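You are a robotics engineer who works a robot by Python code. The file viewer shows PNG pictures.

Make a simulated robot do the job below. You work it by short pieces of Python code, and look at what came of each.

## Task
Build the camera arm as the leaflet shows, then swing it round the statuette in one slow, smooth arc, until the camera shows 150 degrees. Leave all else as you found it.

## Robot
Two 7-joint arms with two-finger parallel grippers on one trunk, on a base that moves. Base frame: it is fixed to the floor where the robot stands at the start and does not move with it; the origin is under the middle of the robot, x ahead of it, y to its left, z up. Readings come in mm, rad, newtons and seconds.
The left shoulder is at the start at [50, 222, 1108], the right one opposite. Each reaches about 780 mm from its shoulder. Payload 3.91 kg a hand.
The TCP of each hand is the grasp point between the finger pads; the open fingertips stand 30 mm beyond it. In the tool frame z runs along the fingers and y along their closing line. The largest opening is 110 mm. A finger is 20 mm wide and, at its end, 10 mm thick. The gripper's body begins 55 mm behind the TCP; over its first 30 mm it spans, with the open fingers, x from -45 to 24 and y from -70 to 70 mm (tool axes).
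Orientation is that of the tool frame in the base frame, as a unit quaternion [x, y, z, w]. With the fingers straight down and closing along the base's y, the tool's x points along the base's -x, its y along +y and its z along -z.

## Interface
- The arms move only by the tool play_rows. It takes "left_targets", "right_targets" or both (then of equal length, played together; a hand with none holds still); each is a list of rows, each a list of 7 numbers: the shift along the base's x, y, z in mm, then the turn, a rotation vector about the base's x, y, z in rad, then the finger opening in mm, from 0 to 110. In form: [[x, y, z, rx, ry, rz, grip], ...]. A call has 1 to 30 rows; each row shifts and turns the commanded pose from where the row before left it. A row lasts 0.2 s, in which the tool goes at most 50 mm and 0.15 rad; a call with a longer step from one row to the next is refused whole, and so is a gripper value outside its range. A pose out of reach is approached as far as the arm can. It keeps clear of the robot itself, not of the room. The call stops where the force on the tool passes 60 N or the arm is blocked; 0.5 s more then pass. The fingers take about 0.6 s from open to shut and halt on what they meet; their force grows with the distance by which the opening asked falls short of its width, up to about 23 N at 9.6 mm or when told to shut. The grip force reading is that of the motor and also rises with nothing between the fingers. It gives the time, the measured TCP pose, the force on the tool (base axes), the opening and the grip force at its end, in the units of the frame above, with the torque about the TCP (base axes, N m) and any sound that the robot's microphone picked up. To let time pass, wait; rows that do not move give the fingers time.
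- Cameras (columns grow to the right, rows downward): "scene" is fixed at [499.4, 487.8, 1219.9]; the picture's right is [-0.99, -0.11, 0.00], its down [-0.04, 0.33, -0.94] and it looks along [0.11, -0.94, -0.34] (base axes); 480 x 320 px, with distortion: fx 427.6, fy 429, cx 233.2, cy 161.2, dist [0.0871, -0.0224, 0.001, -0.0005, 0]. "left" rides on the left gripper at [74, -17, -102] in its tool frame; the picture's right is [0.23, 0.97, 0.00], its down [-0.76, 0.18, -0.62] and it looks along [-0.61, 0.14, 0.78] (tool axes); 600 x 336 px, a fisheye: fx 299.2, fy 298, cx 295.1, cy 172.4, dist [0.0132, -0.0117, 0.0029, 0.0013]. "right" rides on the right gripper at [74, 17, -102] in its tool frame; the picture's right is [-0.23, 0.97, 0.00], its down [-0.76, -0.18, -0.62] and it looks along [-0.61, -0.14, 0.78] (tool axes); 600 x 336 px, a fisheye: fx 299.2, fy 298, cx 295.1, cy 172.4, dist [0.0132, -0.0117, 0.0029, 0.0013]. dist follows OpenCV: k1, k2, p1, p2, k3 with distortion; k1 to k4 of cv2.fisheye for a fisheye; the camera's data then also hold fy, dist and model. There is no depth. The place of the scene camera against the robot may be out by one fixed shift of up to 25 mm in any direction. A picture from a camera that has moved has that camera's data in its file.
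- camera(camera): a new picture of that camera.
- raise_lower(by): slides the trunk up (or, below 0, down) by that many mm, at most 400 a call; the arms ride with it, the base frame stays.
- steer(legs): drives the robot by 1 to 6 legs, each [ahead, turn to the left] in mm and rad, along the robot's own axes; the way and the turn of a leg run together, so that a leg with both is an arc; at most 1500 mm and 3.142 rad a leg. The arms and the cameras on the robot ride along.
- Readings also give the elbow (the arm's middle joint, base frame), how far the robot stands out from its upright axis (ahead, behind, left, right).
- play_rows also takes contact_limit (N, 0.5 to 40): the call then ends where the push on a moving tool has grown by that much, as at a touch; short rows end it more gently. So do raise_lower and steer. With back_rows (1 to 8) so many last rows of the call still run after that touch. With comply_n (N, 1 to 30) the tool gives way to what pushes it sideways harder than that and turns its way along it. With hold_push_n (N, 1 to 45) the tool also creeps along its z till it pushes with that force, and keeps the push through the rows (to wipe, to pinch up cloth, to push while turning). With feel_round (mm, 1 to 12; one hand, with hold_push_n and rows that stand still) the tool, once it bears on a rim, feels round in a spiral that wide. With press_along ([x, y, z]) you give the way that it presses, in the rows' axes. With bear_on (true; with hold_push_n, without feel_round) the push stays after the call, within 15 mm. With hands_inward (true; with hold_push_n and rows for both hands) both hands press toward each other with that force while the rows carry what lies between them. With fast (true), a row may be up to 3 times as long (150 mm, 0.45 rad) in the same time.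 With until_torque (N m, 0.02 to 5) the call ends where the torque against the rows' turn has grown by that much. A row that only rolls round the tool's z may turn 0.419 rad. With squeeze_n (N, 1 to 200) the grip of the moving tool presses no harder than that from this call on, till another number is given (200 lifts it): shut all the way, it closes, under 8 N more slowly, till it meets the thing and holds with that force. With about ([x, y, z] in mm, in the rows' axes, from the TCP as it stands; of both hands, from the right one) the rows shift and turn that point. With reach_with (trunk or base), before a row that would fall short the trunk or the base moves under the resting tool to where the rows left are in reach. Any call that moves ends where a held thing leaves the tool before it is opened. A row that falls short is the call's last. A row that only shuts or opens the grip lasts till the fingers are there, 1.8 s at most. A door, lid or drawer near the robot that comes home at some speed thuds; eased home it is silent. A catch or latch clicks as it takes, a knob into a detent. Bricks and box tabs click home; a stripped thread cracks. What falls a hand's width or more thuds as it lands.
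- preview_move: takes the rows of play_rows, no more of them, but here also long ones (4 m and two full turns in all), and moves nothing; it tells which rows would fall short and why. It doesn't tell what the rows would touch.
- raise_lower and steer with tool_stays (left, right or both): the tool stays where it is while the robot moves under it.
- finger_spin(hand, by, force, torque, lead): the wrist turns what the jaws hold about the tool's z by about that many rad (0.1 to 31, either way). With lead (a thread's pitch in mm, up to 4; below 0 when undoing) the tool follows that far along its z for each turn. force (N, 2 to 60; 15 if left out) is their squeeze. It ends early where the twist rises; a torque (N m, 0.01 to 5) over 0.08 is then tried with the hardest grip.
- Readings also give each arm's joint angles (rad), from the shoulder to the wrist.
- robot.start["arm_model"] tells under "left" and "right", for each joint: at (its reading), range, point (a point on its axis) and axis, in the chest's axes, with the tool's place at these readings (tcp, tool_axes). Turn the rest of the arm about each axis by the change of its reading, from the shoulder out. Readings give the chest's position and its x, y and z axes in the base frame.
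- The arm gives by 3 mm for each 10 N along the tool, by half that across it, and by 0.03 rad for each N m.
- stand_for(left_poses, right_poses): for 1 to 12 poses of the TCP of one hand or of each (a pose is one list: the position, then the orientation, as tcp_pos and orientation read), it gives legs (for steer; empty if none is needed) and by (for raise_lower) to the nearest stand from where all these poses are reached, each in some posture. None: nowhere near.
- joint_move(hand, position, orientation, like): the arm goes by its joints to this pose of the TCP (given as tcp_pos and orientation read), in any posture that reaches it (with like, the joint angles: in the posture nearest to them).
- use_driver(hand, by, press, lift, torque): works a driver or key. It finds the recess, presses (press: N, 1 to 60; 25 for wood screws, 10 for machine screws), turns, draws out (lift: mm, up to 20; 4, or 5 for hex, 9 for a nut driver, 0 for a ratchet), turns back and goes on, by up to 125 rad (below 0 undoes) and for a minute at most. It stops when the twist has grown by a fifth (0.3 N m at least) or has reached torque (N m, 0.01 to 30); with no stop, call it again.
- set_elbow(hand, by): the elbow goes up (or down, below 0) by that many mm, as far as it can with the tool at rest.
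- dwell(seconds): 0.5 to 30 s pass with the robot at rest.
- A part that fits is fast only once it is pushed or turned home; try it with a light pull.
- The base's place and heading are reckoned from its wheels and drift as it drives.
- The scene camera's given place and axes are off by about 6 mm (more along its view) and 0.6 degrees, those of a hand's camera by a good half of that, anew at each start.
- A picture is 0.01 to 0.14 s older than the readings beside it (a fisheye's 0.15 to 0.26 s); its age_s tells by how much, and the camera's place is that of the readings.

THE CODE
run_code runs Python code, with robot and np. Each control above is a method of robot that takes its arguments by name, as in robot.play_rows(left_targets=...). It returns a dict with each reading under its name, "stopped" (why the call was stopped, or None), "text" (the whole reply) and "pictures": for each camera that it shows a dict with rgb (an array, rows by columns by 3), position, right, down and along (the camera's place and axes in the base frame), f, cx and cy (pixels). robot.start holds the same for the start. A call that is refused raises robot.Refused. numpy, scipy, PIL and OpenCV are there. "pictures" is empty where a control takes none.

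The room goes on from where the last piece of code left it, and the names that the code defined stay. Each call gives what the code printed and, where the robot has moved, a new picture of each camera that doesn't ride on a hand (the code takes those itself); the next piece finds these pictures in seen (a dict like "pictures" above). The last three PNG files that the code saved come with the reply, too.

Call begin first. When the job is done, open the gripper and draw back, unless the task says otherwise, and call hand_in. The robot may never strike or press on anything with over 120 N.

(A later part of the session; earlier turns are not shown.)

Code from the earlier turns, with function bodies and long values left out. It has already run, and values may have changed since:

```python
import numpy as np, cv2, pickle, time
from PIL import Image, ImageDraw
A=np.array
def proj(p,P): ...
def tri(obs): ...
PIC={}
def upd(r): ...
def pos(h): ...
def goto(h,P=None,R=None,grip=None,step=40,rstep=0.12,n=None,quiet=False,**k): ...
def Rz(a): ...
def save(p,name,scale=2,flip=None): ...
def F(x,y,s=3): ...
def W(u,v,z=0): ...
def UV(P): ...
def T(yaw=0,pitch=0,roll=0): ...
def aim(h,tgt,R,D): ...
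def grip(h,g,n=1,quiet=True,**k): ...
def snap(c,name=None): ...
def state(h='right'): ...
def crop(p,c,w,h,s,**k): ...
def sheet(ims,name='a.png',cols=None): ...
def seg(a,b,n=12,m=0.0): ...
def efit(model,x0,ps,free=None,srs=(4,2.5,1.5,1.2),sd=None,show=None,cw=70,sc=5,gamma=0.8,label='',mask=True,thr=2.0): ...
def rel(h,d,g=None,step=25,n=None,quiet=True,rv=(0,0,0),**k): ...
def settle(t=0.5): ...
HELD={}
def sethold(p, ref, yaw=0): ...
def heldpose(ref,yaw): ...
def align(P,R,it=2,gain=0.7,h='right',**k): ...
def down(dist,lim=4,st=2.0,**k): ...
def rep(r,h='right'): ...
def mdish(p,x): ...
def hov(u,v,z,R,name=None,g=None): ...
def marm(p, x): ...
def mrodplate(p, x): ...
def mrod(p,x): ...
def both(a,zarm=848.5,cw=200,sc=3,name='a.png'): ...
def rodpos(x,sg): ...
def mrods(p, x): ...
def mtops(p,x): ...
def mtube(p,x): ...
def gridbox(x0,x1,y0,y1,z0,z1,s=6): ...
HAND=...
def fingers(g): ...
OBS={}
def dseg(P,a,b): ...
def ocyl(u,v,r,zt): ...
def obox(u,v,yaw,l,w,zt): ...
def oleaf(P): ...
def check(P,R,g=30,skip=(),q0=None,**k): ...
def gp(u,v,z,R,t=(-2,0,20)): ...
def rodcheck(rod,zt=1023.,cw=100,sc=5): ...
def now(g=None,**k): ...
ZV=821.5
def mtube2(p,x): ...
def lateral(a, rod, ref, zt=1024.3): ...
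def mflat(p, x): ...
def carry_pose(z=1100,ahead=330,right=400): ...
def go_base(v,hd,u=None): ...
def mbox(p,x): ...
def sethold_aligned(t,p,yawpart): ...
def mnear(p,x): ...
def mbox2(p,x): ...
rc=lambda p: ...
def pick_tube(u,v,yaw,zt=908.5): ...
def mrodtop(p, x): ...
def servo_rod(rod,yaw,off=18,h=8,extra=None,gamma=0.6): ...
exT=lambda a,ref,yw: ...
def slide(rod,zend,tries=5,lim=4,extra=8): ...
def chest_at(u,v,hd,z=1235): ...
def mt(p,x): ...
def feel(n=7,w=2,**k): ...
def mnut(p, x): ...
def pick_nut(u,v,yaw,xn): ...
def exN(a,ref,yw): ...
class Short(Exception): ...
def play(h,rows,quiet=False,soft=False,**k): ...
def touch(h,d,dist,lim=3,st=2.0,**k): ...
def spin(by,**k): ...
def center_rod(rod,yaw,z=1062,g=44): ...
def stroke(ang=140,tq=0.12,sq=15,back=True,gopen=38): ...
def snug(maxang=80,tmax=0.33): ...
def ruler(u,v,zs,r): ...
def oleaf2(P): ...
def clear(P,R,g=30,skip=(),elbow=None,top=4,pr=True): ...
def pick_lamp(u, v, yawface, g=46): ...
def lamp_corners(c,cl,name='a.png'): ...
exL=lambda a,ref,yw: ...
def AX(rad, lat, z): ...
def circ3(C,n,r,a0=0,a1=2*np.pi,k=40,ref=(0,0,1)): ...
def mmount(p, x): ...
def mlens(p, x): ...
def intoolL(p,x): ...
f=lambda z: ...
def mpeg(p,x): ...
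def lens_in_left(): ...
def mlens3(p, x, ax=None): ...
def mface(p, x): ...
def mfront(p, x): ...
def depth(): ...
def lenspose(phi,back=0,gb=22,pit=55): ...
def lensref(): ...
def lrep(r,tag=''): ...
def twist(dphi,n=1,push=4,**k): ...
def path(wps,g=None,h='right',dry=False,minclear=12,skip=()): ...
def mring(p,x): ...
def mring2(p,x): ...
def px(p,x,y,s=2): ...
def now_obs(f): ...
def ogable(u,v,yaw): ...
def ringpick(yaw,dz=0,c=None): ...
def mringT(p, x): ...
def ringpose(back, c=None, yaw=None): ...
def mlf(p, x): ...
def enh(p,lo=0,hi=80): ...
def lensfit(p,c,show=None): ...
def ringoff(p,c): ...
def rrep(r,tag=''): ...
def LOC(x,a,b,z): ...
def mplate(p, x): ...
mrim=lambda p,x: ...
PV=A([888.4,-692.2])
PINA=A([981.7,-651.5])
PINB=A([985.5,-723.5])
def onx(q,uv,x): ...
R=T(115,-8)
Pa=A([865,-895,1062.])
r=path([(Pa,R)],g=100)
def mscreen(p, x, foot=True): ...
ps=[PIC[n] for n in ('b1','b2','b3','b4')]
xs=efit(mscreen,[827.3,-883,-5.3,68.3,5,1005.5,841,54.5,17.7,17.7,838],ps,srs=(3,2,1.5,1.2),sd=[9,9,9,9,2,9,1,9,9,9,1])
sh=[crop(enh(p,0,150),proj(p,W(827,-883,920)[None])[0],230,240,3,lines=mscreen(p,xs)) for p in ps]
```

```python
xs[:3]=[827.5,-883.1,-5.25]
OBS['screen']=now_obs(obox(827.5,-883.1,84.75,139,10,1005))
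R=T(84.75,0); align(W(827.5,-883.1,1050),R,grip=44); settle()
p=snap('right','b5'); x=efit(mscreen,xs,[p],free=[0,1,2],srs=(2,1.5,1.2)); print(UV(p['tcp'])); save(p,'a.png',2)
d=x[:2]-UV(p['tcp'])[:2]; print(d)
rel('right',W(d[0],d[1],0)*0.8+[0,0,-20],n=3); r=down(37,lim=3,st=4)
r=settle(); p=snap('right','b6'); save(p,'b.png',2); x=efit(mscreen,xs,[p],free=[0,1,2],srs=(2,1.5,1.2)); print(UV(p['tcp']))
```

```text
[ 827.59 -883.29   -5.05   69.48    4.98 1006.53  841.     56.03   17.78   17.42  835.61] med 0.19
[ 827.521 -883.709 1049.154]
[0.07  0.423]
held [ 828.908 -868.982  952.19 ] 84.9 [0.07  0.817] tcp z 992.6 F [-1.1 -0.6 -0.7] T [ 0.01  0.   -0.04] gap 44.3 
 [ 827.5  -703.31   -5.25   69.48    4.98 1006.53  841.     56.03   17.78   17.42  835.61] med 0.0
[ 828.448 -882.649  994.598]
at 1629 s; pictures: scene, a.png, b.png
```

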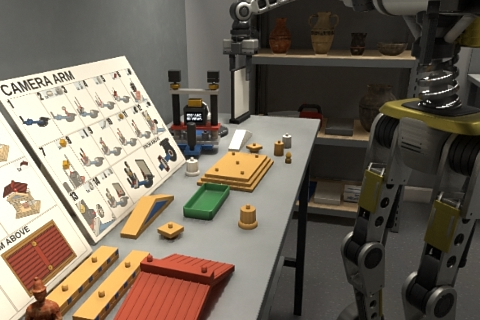

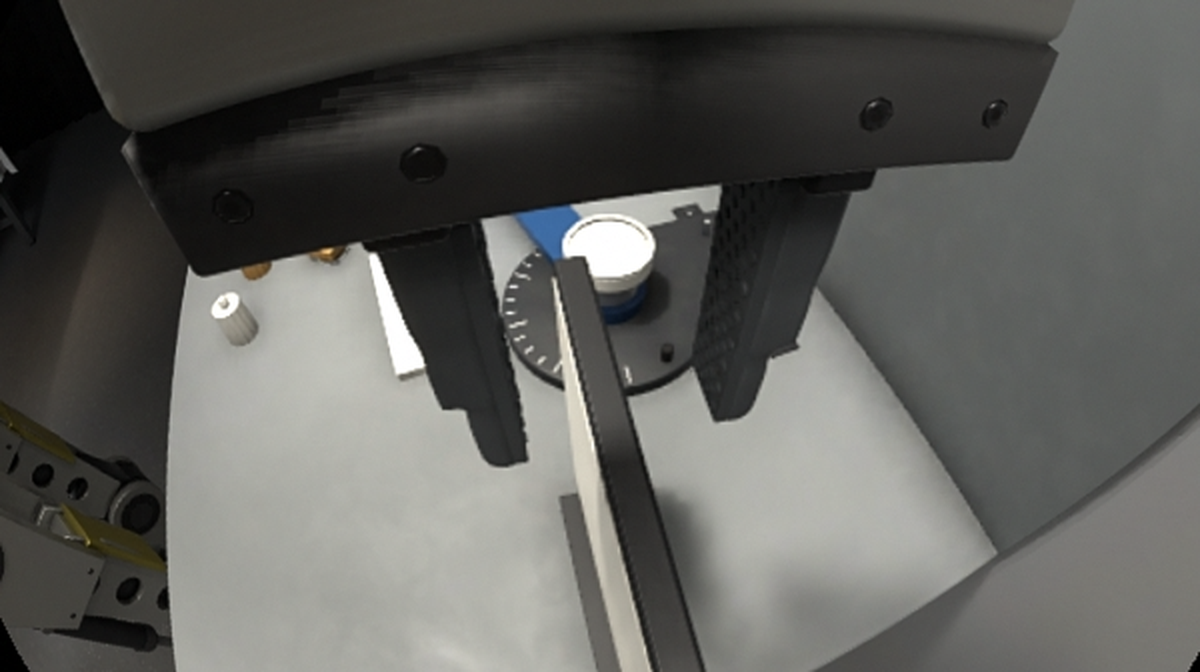

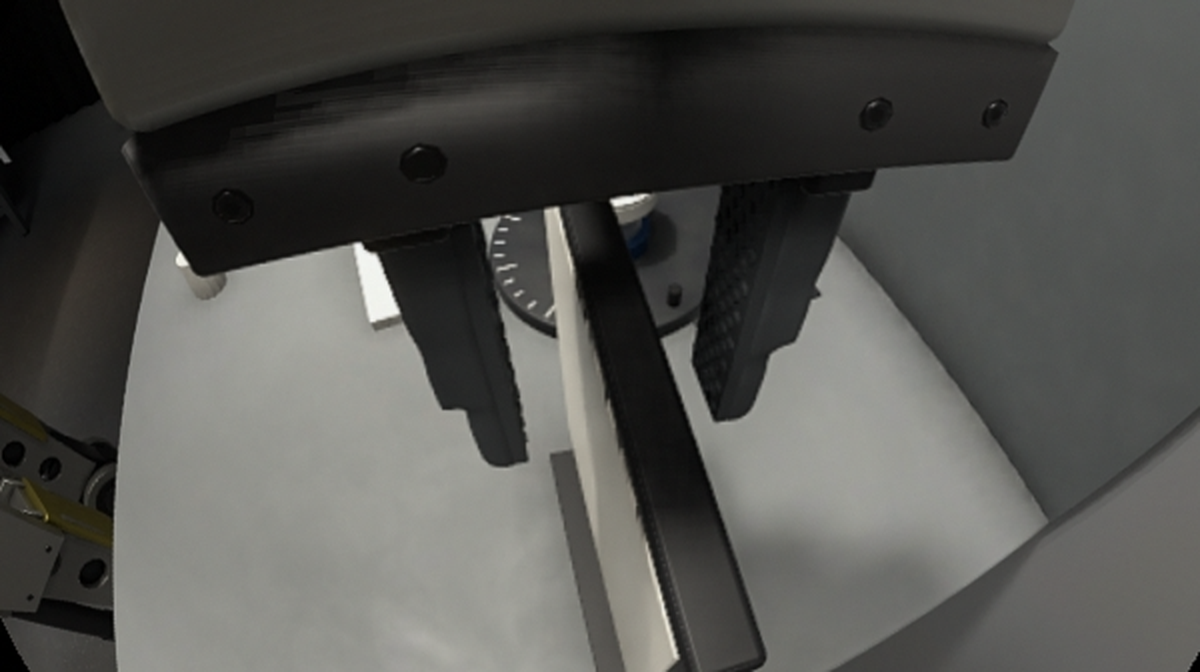

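```python
def mscr2(p,x):
    L=lambda a,b,z:LOC(x,a,b,z+x[3]); t=4.98; h=69.48; zt=1006.53
    return [seg(L(t,-h,zt),L(t,-15,zt),30,.05),seg(L(-t,-h,zt),L(t,-h,zt),8,.2),seg(L(-17.7,-10,835.6),L(-17.7,56,835.6),24,.06),seg(L(-17.7,56.03,835.6),L(-9,56.03,835.6),6,.15)]
sh=[]
x=efit(mscr2,[827.5,-883.1,-5.25,0],[PIC['b6']],free=[0,1,2],srs=(2,1.5,1.2),show=sh,cw=200,sc=3)
r=grip('right',0,3,squeeze_n=200); r=settle(); rep(r)
p=snap('right','b7'); x=efit(mscr2,[827.5,-883.1,-5.25,0],[p],free=[0,1,2],srs=(2,1.5,1.2),show=sh,cw=200,sc=3); print(UV(p['tcp']))
sethold(p,[x[0],x[1],ZV],x[2])
rel('right',[0,0,45],step=8); r=settle(1); rep(r)
p=snap('right','b8'); h=UV(p['tcp']+p['R'].apply(HELD['t'])); x=efit(mscr2,[h[0],h[1],x[2],h[2]-ZV],[p],free=[0,1,2],srs=(2,1.5,1.2),show=sh,cw=200,sc=3); print(h)
sheet(sh,'a.png',3)
```

```text
[ 828.5  -882.37   -5.13    0.  ] med 0.13
held [ 828.908 -868.982  952.39 ] 84.9 [0.07  0.817] tcp z 992.8 F [ 1.1 -0.7 -1.2] T [ 0.01 -0.01 -0.01] gap 12.0 
 [ 828.27 -884.01   -5.26    0.  ] med 0.14
[ 828.569 -882.658  994.619]
held at [  1.218   0.033 173.12 ] tilt [ 0.001  0.001 -1.   ]
held [ 826.661 -884.342  864.481] -5.2 [ 0.002 -0.001] tcp z 1037.6 F [ 0.6 -0.5 -4. ] T [ 0.01 -0.01 -0.01] gap 12.0 
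 [ 828.02 -885.24   -5.38   43.33] med 0.17
[ 828.017 -884.994  864.831]
at 1633 s; pictures: scene, a.png
```

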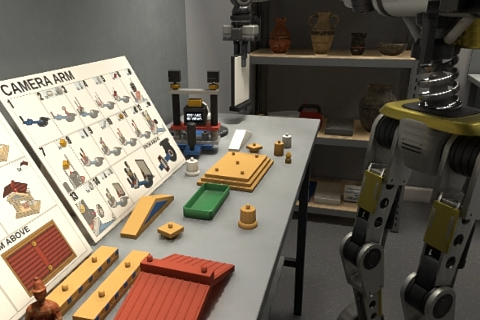

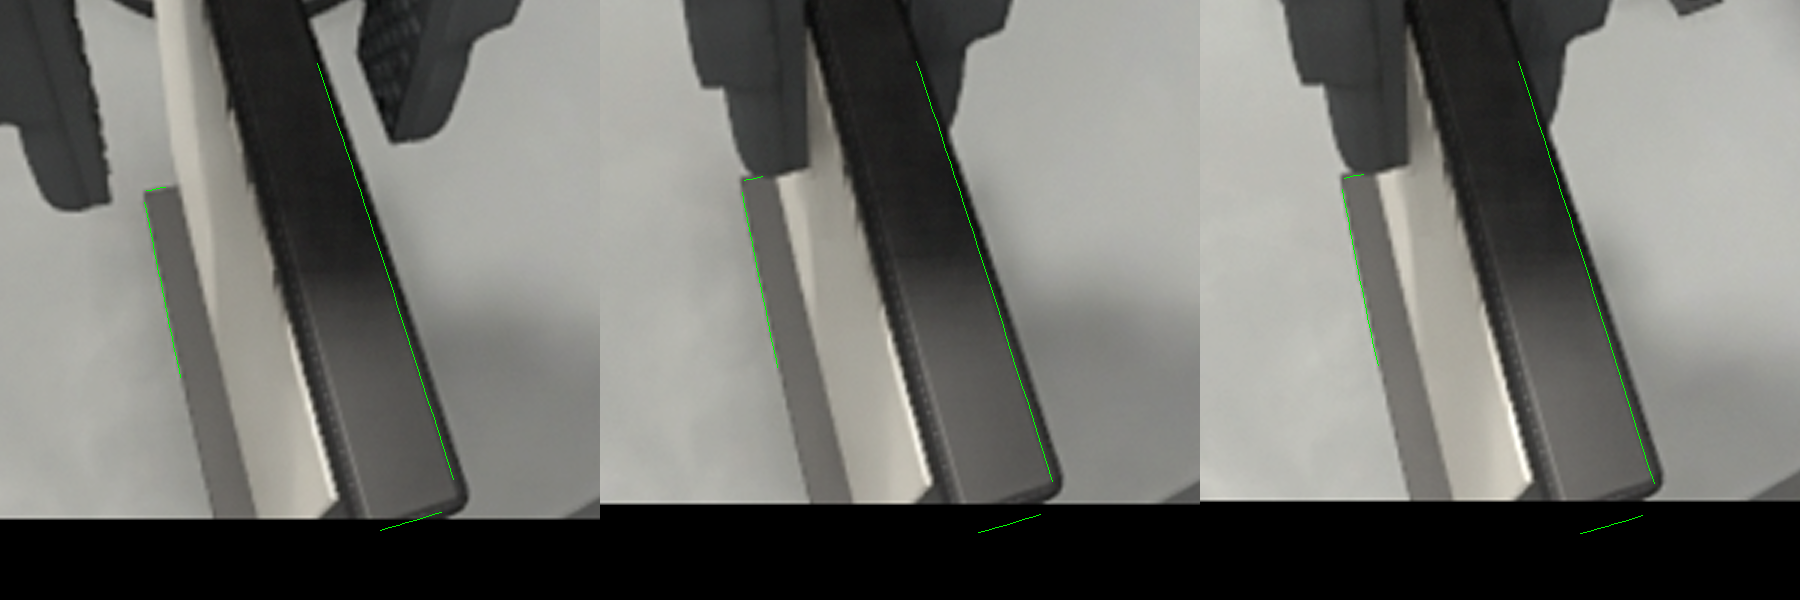

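```python
HELD['t']=A([-0.2,0.0,173.1]); PM=(PINA+PINB)/2; print(PM)
HAND0=dict(HAND)
OBS.pop('screen'); 
for ref,yw in [((900,-860,866),0),((962,-800,866),3.0),((969.5,-688.3,866),3.0)]:
    P,R=heldpose(ref,yw); check(P,R,12,top=3)
for ref,yw in [((900,-860,866),0),((962,-800,866),3.0),((969.5,-688.3,866),3.0)]:
    r=goto('right',*heldpose(ref,yw),quiet=True,step=20)
r=settle(); rep(r)
p=snap('right','b9'); save(p,'a.png',2)
s=snap('scene'); Image.fromarray(s['rgb'][0:160,130:290]).resize((960,960),Image.LANCZOS).save('b.png'); state()
```

```text
[ 983.6 -687.5]
ik 0.0 [ 1.12  1.67 -1.19  1.43  1.62 -1.51 -1.01] elbow [ 647. -997. 1245.] [(81.9, 'wall', 'body'), (178.6, 'dish', 'fingers'), (184.7, 'foot', 'fingers')]
ik 0.0 [ 1.2   1.34 -1.07  1.07  1.43 -1.65 -1.12] elbow [ 702. -922. 1210.] [(18.6, 'wall', 'body'), (150.2, 'dish', 'fingers'), (189.1, 'table', 'fingers')]
ik 0.1 [ 1.28  1.05 -1.04  0.94  1.29 -1.71 -1.  ] elbow [ 728. -843. 1195.] [(4.9, 'wall', 'body'), (123.3, 'lampF', 'body'), (129.2, 'dish', 'fingers')]
held [ 969.166 -687.923  866.104] 3.0 [ 0.005 -0.003] tcp z 1039.2 F [-0.5  0.3 -3.5] T [ 0.   -0.02  0.01] gap 12.0 
uvz [ 970.2   -688.515 1039.2  ] q [ 1.309  1.047 -1.121  0.916  1.337 -1.669 -0.998] elbow [ 728.941 -843.134 1206.2  ] chest z 1240.3
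at 1637 s; pictures: scene, a.png, b.png
```

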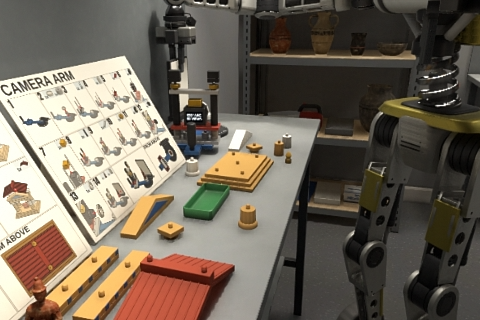

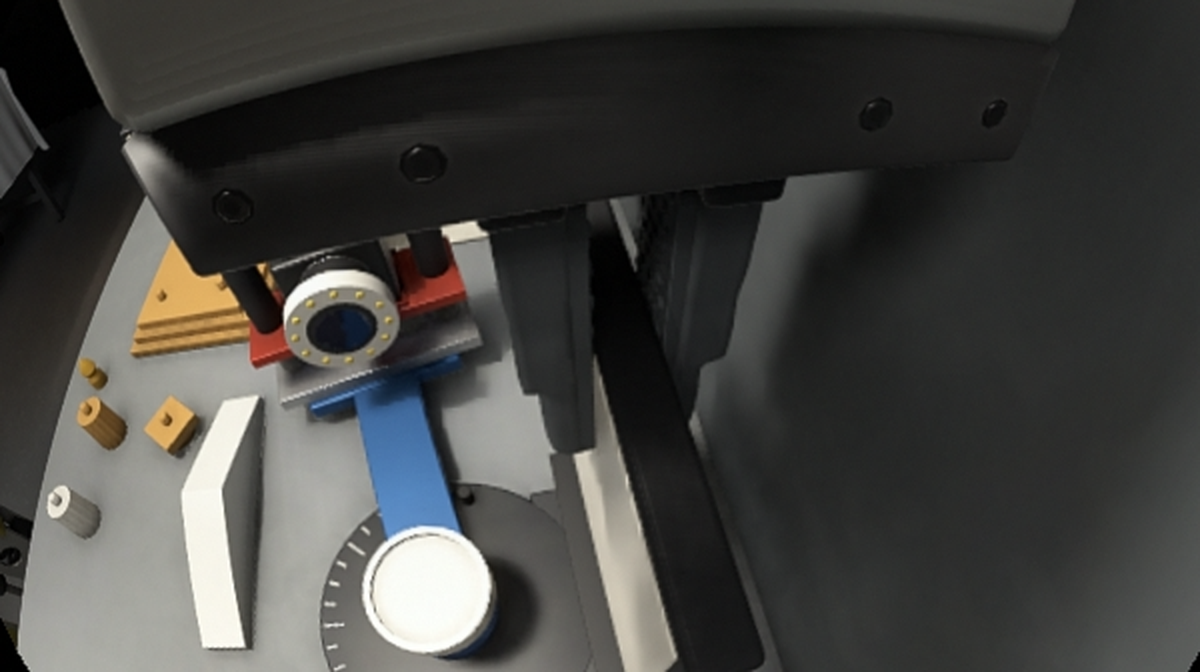

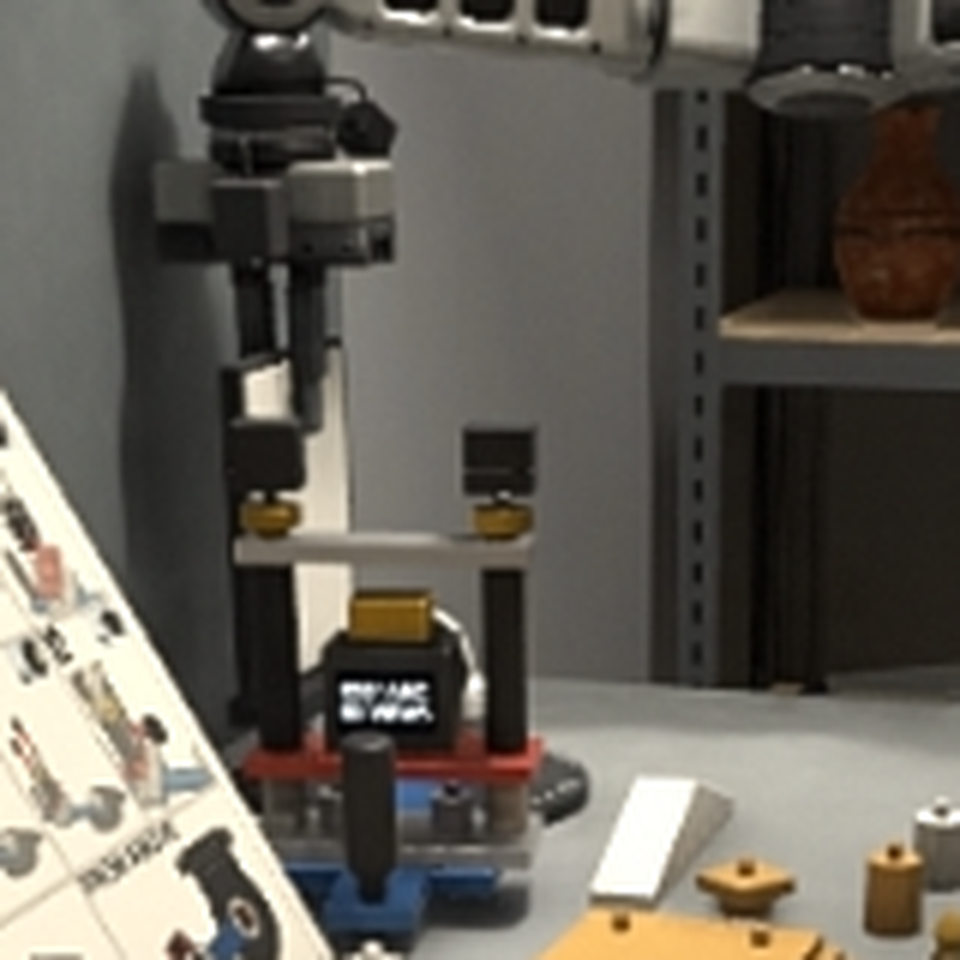

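```python
def bdrel(p,show=None):
    xd=efit(mrim,[PV[0],PV[1],884.0,29.15],[p],free=[0,1],srs=(3,2,1.5),show=show,cw=110,sc=4)
    h=UV(p['tcp']+p['R'].apply(HELD['t'])); tg=PM+(xd[:2]-PV); print('foot',h.round(1),'pins',tg.round(1),'go',(tg-h[:2]).round(1)); return tg-h[:2],h
d,h=bdrel(PIC['b9'])
r=touch('right',W(d[0],d[1],0),np.linalg.norm(d),lim=2.5,st=1.5)
r=settle(); rep(r); sh=[]; p=snap('right','b10'); d,h=bdrel(p,sh); save(p,'a.png',2)
```

```text
[ 887.64 -692.68  884.     29.15] med 0.12
foot [ 969.6 -687.8  865. ] pins [ 982.8 -688. ] go [13.2 -0.2]
held [ 983.713 -688.03   865.211] 3.1 [0.01 0.  ] tcp z 1038.3 F [-0.1 -0.1 -3. ] T [-0.02 -0.03 -0.02] gap 12.0 
held [ 983.641 -688.241  865.311] 3.1 [0.01 0.  ] tcp z 1038.4 F [-0.5  0.2 -3.9] T [-0.07 -0.01 -0.04] gap 12.0 
 [ 887.3  -691.55  884.     29.15] med 0.25
foot [ 982.3 -688.   866.3] pins [ 982.5 -686.8] go [0.2 1.1]
at 1640 s; pictures: scene, a.png
```

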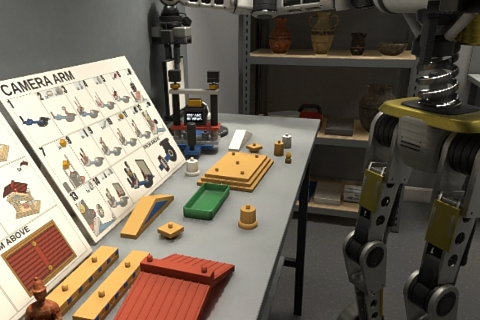

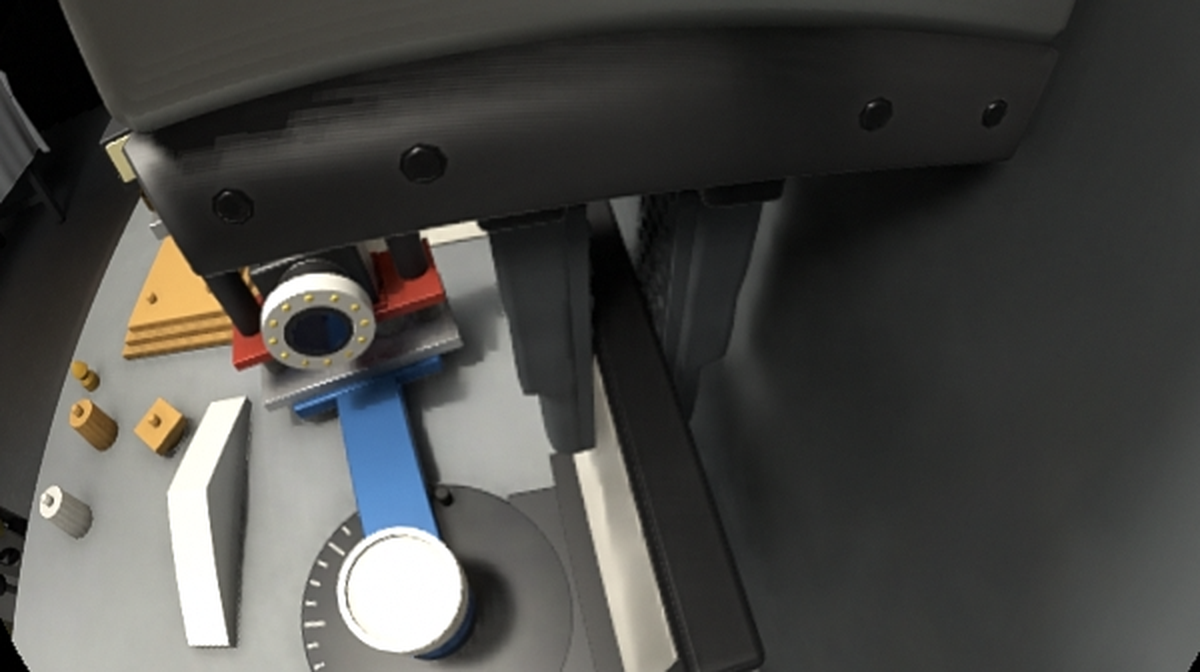

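```python
P,R=heldpose((983.3,-687.3,853),3.0); align(P,R,step=6,contact_limit=4); r=settle(); rep(r)
p=snap('right','b11'); d,h=bdrel(p); print((Rz(7.7)*p['R']*HELD['R']).as_matrix()[:2,2])
rel('right',W(d[0],d[1],0)*0.8); settle()
r=down(24,lim=3.5,st=1.0); r=settle(); rep(r)
p=snap('right','b12'); d,h=bdrel(p); save(p,'a.png',2)
```

```text
held [ 984.079 -687.187  853.901] 3.0 [-0.003  0.003] tcp z 1027.0 F [ 0.2 -0.3 -4.1] T [-0.02  0.02  0.02] gap 12.0 
 [ 886.21 -693.22  884.     29.15] med 0.13
foot [ 983.  -689.5  853.3] pins [ 981.4 -688.5] go [-1.5  1. ]
[-0.002  0.003]
held [ 982.649 -685.564  831.601] 3.0 [-0.003  0.003] tcp z 1004.7 F [-0.6 -0.9 -3.1] T [ 0.05  0.05 -0.01] gap 12.0 STOP
  > stopped in row 24 (right hand): the force on the tool changed by as much as was asked
held [ 982.748 -685.551  831.601] 3.0 [-0.003  0.003] tcp z 1004.7 F [-0.6  0.4 -3.4] T [0.04 0.04 0.01] gap 12.0 
 [ 887.98 -692.09  884.     29.15] med 0.25
foot [ 984.2 -687.   833. ] pins [ 983.2 -687.4] go [-1.  -0.4]
at 1651 s; pictures: scene, a.png
```

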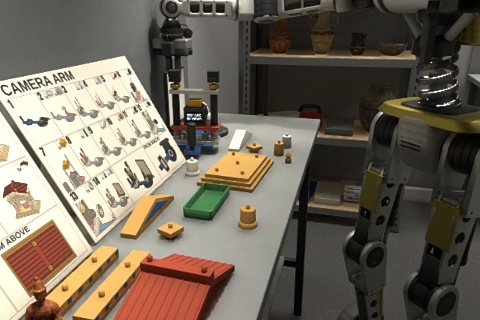

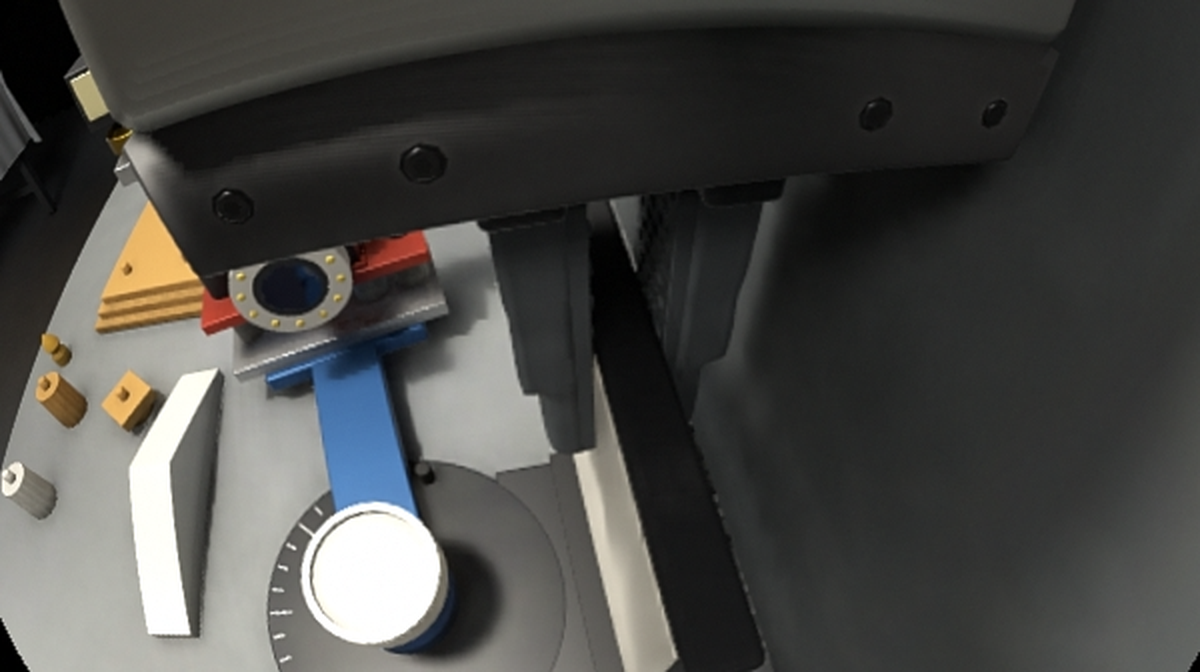

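```python
r=upd(robot.play_rows(right_targets=[[0,0,0,0,0,0,0]]*5,hold_push_n=8)); rep(r)
r=settle(); rep(r)
P0=pos('right').copy()
r=touch('right',W(0,1,0),3,lim=2.5,st=0.5)
r=touch('right',W(0,-1,0),4,lim=2.5,st=0.5)
r=settle(); rep(r)
```

```text
held [ 982.45  -685.591  831.701] 3.0 [-0.003  0.003] tcp z 1004.8 F [ 0.9 -1.   3.4] T [-0.02  0.08  0.02] gap 12.0 
held [ 982.938 -685.543  831.702] 3.0 [-0.005  0.003] tcp z 1004.8 F [ 1.4 -0.4  6. ] T [-0.07  0.07  0.01] gap 12.0 
held [ 982.437 -685.492  831.701] 3.0 [-0.003  0.003] tcp z 1004.8 F [ 1.3 -0.2 -3. ] T [ 0.02  0.04 -0.03] gap 12.0 STOP
  > stopped in row 6 (right hand): the force on the tool changed by as much as was asked
held [ 983.664 -688.184  832.903] 3.0 [-0.002 -0.005] tcp z 1006.0 F [ 0.3  1.6 -3.2] T [0.23 0.05 0.02] gap 12.0 STOP
  > stopped in row 8 (right hand): the force on the tool changed by as much as was asked
held [ 983.664 -688.184  832.903] 3.0 [-0.002 -0.005] tcp z 1006.0 F [ 0.2  1.  -3.5] T [0.23 0.04 0.  ] gap 12.0
at 1657 s; pictures: scene
```

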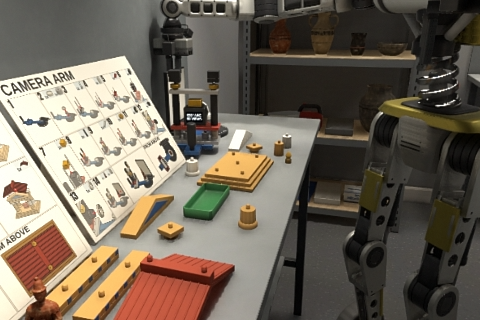

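```python
rel('right',W(0,1.5,0)); r=down(4,lim=3.5,st=0.7); r=settle(); rep(r)
r=grip('right',40,3); rep(r)
rel('right',[0,0,55],step=12); rel('right',W(-30,0,20),step=15); r=settle(); rep(r)
OBS['screen']=now_obs(obox(983.6,-687.5,93,140,12,1016))
R=T(5,5); Pa=UV(aim('right',W(960,-690,880),R,300))
r=path([((900,-690,1090),T(50,0)),(Pa,R)],g=100)
if r: p=snap('right','b13'); save(p,'a.png',2)
```

```text
held [ 984.329 -687.485  832.701] 3.0 [-0.005  0.   ] tcp z 1005.8 F [ 0.3  0.2 -2.4] T [0.   0.   0.02] gap 12.0 STOP
  > stopped in row 4 (right hand): the force on the tool changed by as much as was asked
held [ 984.428 -687.472  832.701] 3.0 [-0.005  0.   ] tcp z 1005.8 F [ 0.5  0.3 -2.6] T [0.03 0.04 0.  ] gap 12.0 
held [ 983.582 -687.183  831.901] 3.0 [-0.005  0.   ] tcp z 1005.0 F [-0.   0.2  0.5] T [ 0.02 -0.04 -0.01] gap 39.9 
held [ 954.058 -688.248  906.501] 3.0 [-0.005  0.   ] tcp z 1079.6 F [0.4 0.2 0.5] T [-0.02 -0.   -0.01] gap 39.9 
worst (24.9, 'wall', 'body', array([ 946., -689., 1081.])) ik 0.2 [ 1.17  1.27 -1.03  1.49  1.37 -1.66  0.89]
at 1668 s; pictures: scene, a.png
```

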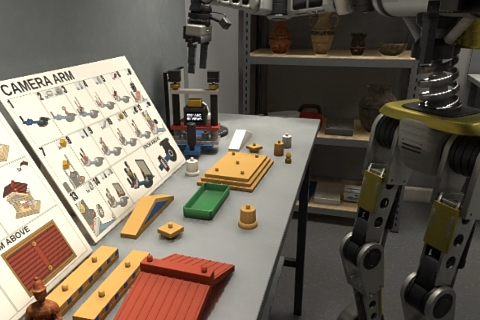

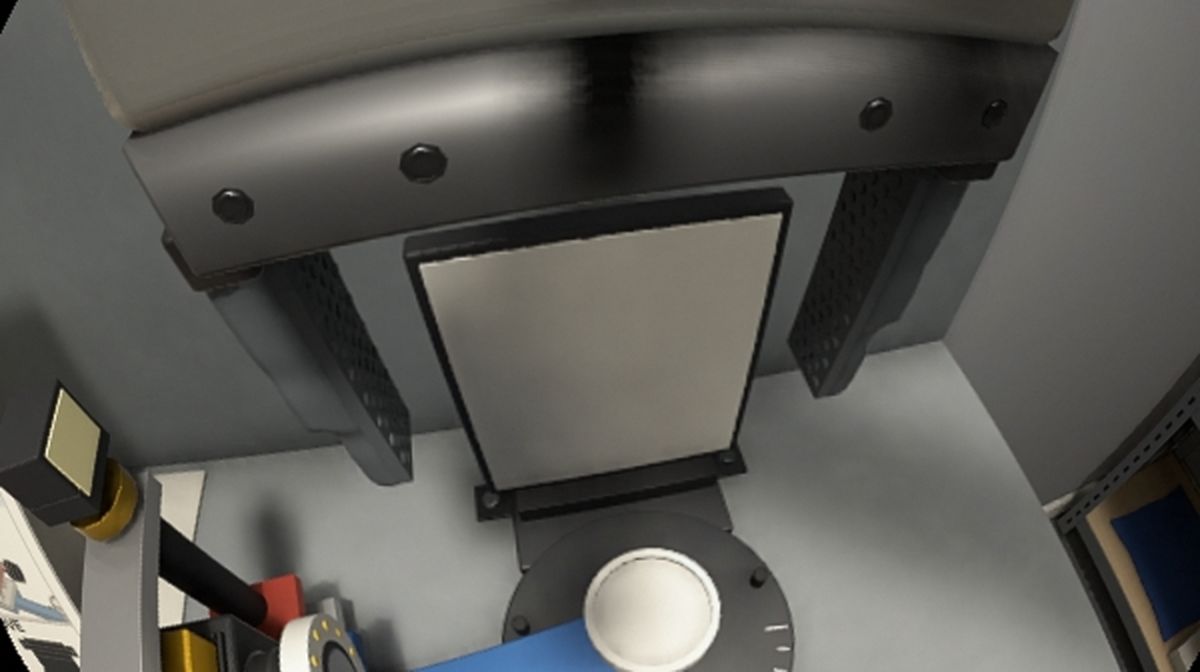

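```python
def mscr3(p,x):
    L=lambda a,b,z:LOC(x,a+(z-ZV)*x[4]/100,b,z+x[3]); t=5.5; h=69.5; zt=1006.3
    return [seg(L(t,-h,zt),L(t,h,zt),30,.05),seg(L(-t,-h,zt),L(-t,-h,850),20,.1),seg(L(-t,h,zt),L(-t,h,850),20,.1),seg(L(-17.7,-56,ZV),L(-17.7,56,ZV),24,.06),seg(L(-17.7,-56,835.6),L(-17.7,56,835.6),24,.06)]
sh=[]; x=efit(mscr3,[983.6,-687.5,3,10.5,0],[enh(PIC['b13'],0,150)],srs=(2,1.5,1.2),show=sh,cw=240,sc=4); sheet(sh,'c.png',1)
R1=T(0,-15); Pa=A([740,-590,985.]); R2=T(60,-15); Pb=A([680,-560,975.]); R3=T(-45,-5); Pc=A([720,-540,985.])
r=path([((820,-660,1080),T(0,-5)),((745,-600,1040),R1),(Pa,R1)],g=100)
if r: p=snap('right','m1'); save(p,'a.png',2)
r=path([(Pb,R2)],g=100)
if r: p=snap('right','m2'); save(p,'b.png',2)
```

```text
[ 988.22 -687.52    3.43   -0.75   -1.06] med 0.15
worst (0.0, 'lampN', 'body', array([ 742., -593., 1003.])) ik 0.0 [ 1.01  1.1  -1.06  1.74  1.59 -1.66  1.39]
not run
worst (3.5, 'lampN', 'body', array([ 759., -603., 1000.])) ik 0.0 [ 1.08  0.88 -1.18  1.84  1.44 -1.85  0.67]
not run
at 1668 s; pictures: c.png
```

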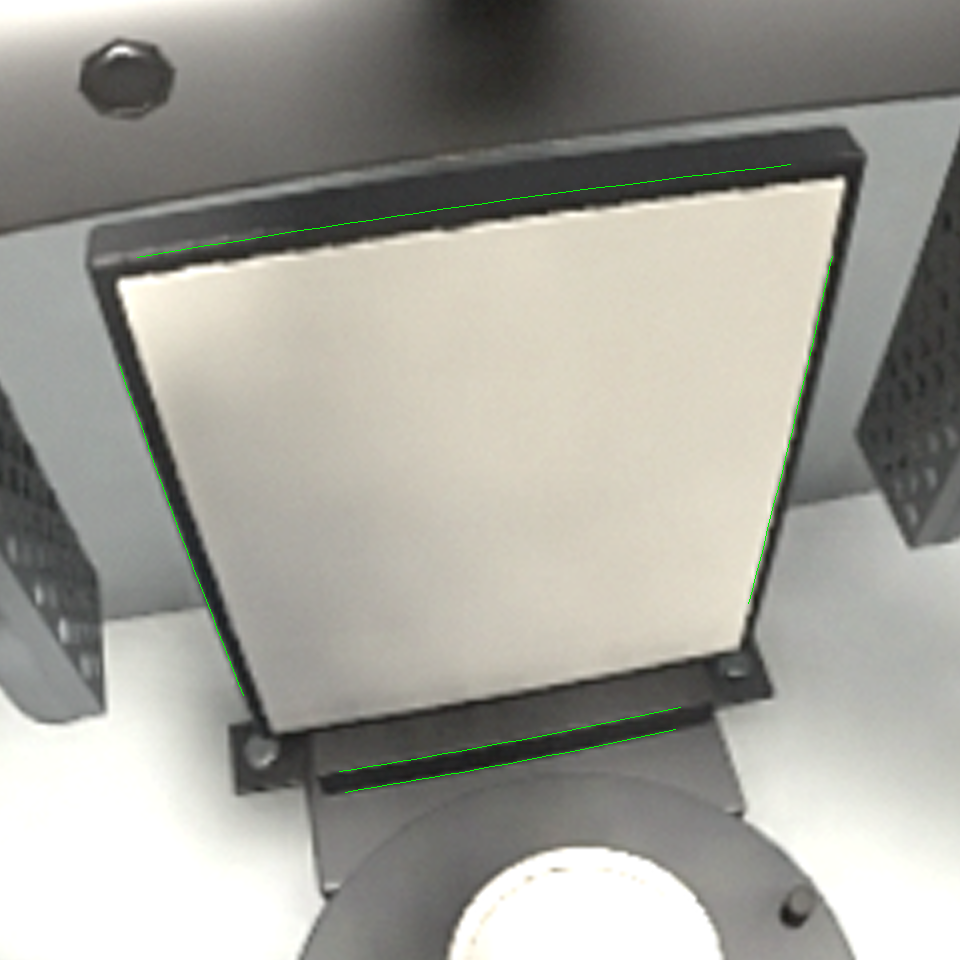

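```python
q=enh(PIC['b13'],0,150); crop(q,proj(q,W(980,-687,920)[None])[0],240,240,3,lines=mscr3(q,[983.6,-687.5,3,10.5,0])).save('c.png')
R1=T(0,-12); Pa=A([715,-625,1000.]); R2=T(60,-10); Pb=A([670,-560,985.])
r=path([((820,-680,1080),T(0,-5)),((725,-650,1060),R1),(Pa,R1)],g=100)
if r: p=snap('right','m1'); save(p,'a.png',2)
r=path([((675,-610,995),T(20,-10)),(Pb,R2)],g=100)
if r: p=snap('right','m2'); save(p,'b.png',2)
```

```text
worst (14.3, 'lampN', 'body', array([ 715., -625., 1000.])) ik 0.0 [ 1.    1.26 -1.06  1.96  1.61 -1.62  1.47]
worst (20.8, 'lampN', 'body', array([ 670., -560.,  985.])) ik 0.0 [ 1.09  0.93 -1.2   1.95  1.42 -1.79  0.73]
at 1674 s; pictures: scene, c.png, a.png, b.png
```

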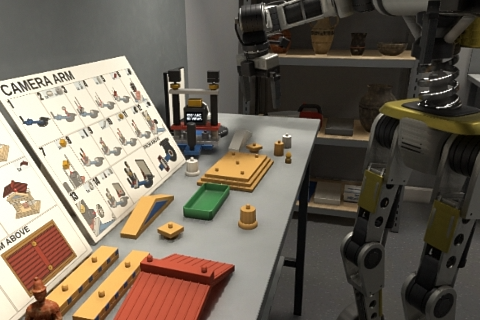

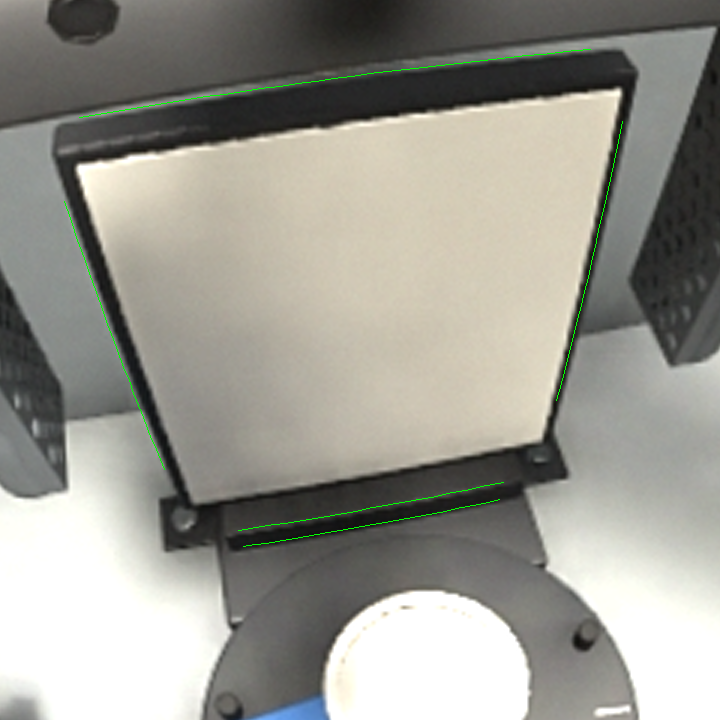

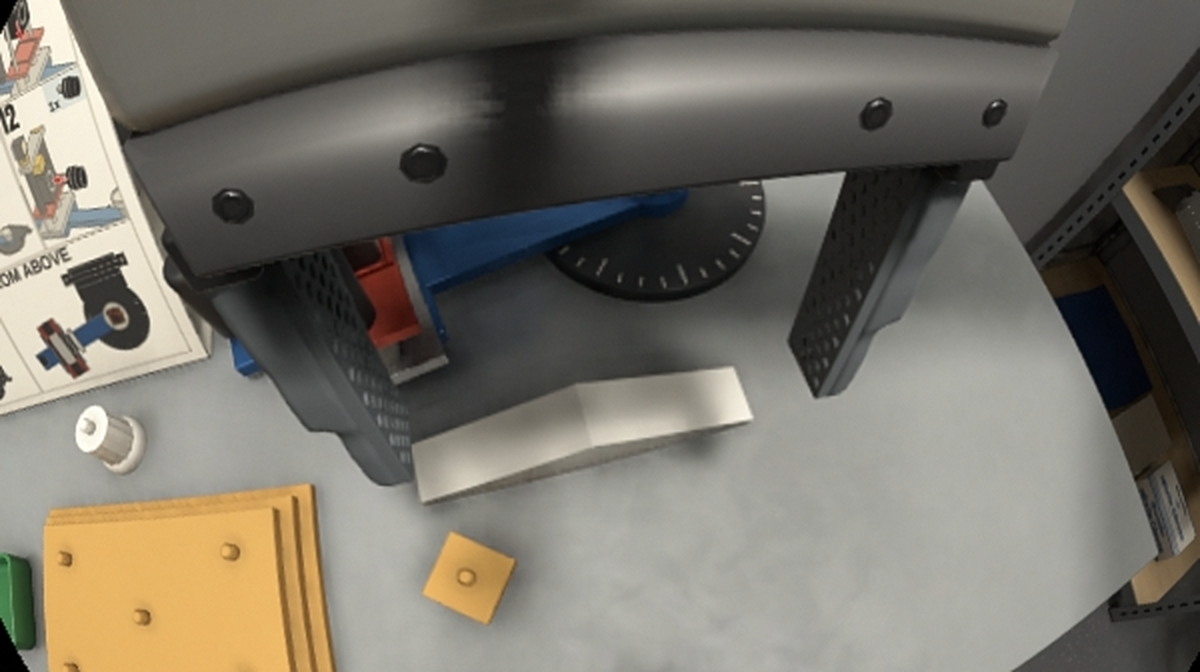

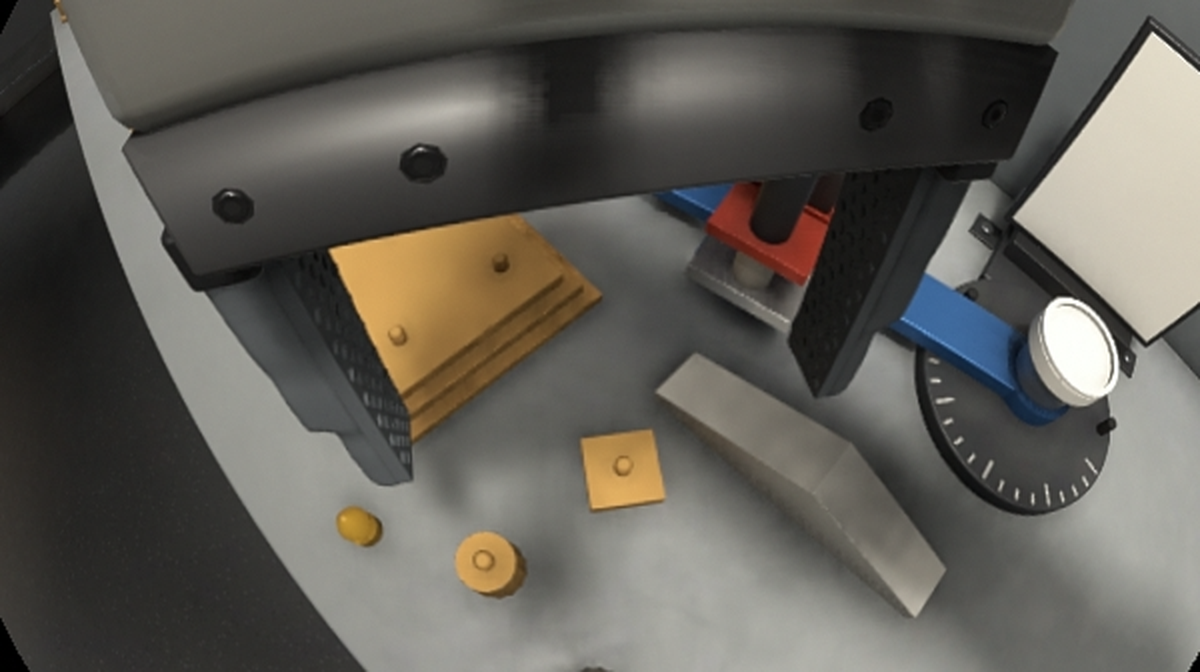

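```python
def rp(nm,obs):
    X,e=tri([(PIC[n],F(*c,2)) for n,c in obs]); X=UV(X); d=X[:2]-PV
    print(nm,X.round(1),'rad %.0f ang %.0f'%(np.linalg.norm(d),np.degrees(np.arctan2(-d[0],d[1]))),[tuple(a) for a in e]); return X
g_a=rp('apex wall',[('m1',(578,384)),('m2',(850,441))]); g_b=rp('apex front',[('m1',(590,447)),('m2',(815,492))])
g_c=rp('R wall',[('m1',(735,367)),('m2',(946,568))]); g_d=rp('R front',[('m1',(753,419)),('m2',(916,617))])
g_e=rp('L wall',[('m1',(411,443)),('m2',(695,353))]); g_f=rp('L front',[('m1',(421,502)),('m2',(656,391))])
for nm,a,b in [('cap1',(450,532),(653,430)),('cap2',(517,560),(665,499)),('cap3',(487,624),(591,510)),('cap4',(423,593),(581,438)),('cappeg',(466,577),(623,465)),('step1',(313,485),(601,295)),('step2',(297,497),(583,285)),('step3',(275,507),(563,275)),('peg',(231,552),(501,261))]:
    rp(nm,[('m1',a),('m2',b)])
sh=[crop(enh(PIC[n],0,170),proj(PIC[n],W(*c)[None])[0],90,90,6) for n,c in [('m1',(825,-440,840)),('m2',(825,-440,840)),('d1',(825,-440,840)),('d1',(686,-562,830)),('r10',(686,-562,830)),('b12',(686,-562,830))]]
sheet(sh,'a.png',3)
```

```text
apex wall [ 763.6 -625.5  854.1] rad 142 ang 62 [(np.float64(0.7), np.float64(-0.0)), (np.float64(-0.4), np.float64(-0.5))]
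apex front [ 730.4 -625.7  862.3] rad 171 ang 67 [(np.float64(-1.3), np.float64(-0.1)), (np.float64(0.7), np.float64(1.1))]
R wall [ 767.8 -712.6  822.3] rad 122 ang 100 [(np.float64(0.4), np.float64(-0.0)), (np.float64(-0.2), np.float64(-0.3))]
R front [ 736.5 -713.   824.9] rad 153 ang 98 [(np.float64(-0.2), np.float64(-0.0)), (np.float64(0.1), np.float64(0.2))]
L wall [ 763.2 -536.3  810.9] rad 200 ang 39 [(np.float64(-0.7), np.float64(-0.0)), (np.float64(0.4), np.float64(0.5))]
L front [ 728.7 -539.8  820.6] rad 221 ang 46 [(np.float64(-0.6), np.float64(-0.0)), (np.float64(0.3), np.float64(0.5))]
cap1 [ 709.3 -555.1  833.5] rad 226 ang 53 [(np.float64(-1.1), np.float64(-0.0)), (np.float64(0.6), np.float64(1.0))]
cap2 [ 691.7 -582.4  827.7] rad 225 ang 61 [(np.float64(-0.3), np.float64(0.0)), (np.float64(0.2), np.float64(0.3))]
cap3 [ 664.  -563.   826.5] rad 259 ang 60 [(np.float64(-0.7), np.float64(0.0)), (np.float64(0.4), np.float64(0.6))]
cap4 [ 683.  -535.6  829. ] rad 258 ang 53 [(np.float64(-0.2), np.float64(0.0)), (np.float64(0.1), np.float64(0.2))]
cappeg [ 687.1 -558.7  835.4] rad 242 ang 56 [(np.float64(-0.5), np.float64(0.0)), (np.float64(0.3), np.float64(0.4))]
step1 [ 745.9 -481.2  820.1] rad 255 ang 34 [(np.float64(-0.0), np.float64(0.0)), (np.float64(0.0), np.float64(0.0))]
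step2 [ 737.3 -476.8  833.2] rad 263 ang 35 [(np.float64(0.5), np.float64(-0.0)), (np.float64(-0.3), np.float64(-0.4))]
step3 [ 733.3 -465.   834.3] rad 275 ang 34 [(np.float64(-0.2), np.float64(0.0)), (np.float64(0.1), np.float64(0.2))]
peg [ 710.5 -444.   846.5] rad 305 ang 36 [(np.float64(-0.2), np.float64(0.0)), (np.float64(0.1), np.float64(0.1))]
at 1674 s; pictures: a.png
```

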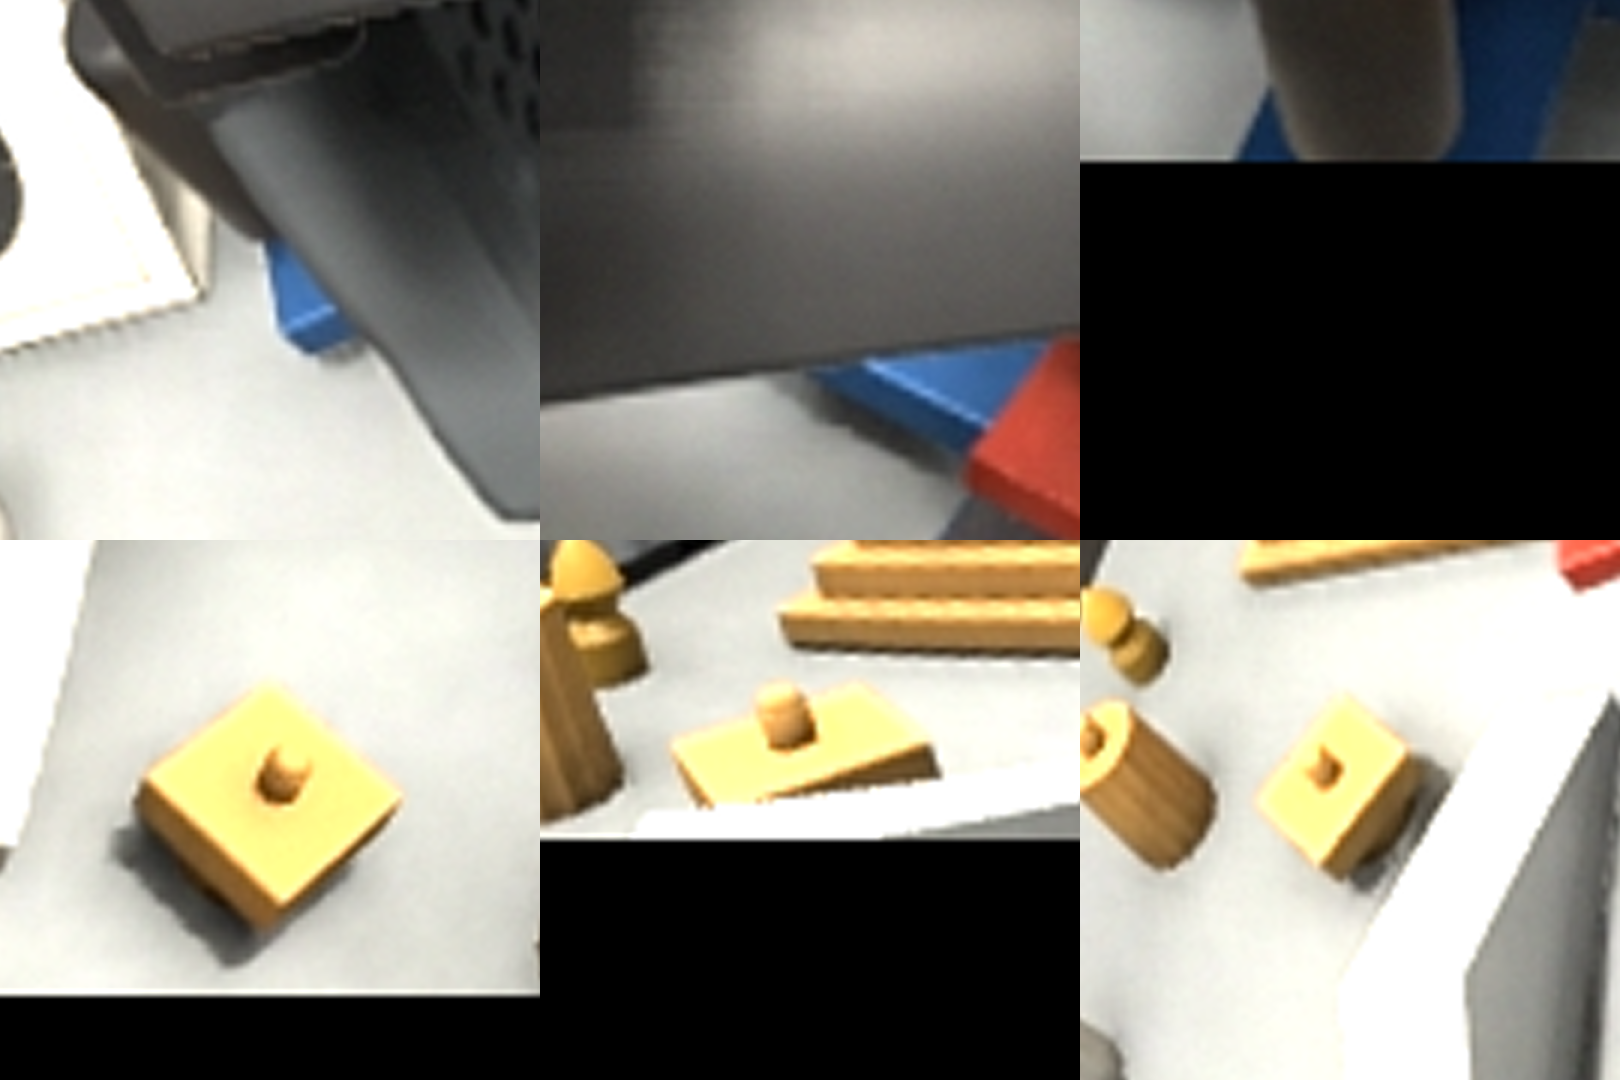

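```python
R=T(35,35); Pa=UV(aim('right',W(775,-460,835),R,215)); print(Pa)
r=path([((665,-545,960),T(50,10)),(Pa,R)],g=100)
if r: p=snap('right','m3'); save(p,'a.png',2)
R=T(10,0); Pa=A([765,-420,975.]); 
r=path([((680,-480,960),T(20,15)),((720,-420,980),T(10,0)),(Pa,R)],g=100,minclear=10)
if r: p=snap('right','m4'); save(p,'b.png',2)
```

```text
[ 719.62  -490.922  905.564]
worst (4.3, 'bar', 'fingers', array([ 720., -491.,  906.])) ik 0.0 [ 0.82  0.9  -1.3   2.01  0.42 -1.31  1.38]
not run
worst (20.4, 'lampN', 'body', array([ 672., -548.,  981.])) ik 0.0 [ 1.19  0.54 -1.15  1.27  1.19 -1.67  1.26]
at 1678 s; pictures: scene, b.png
```

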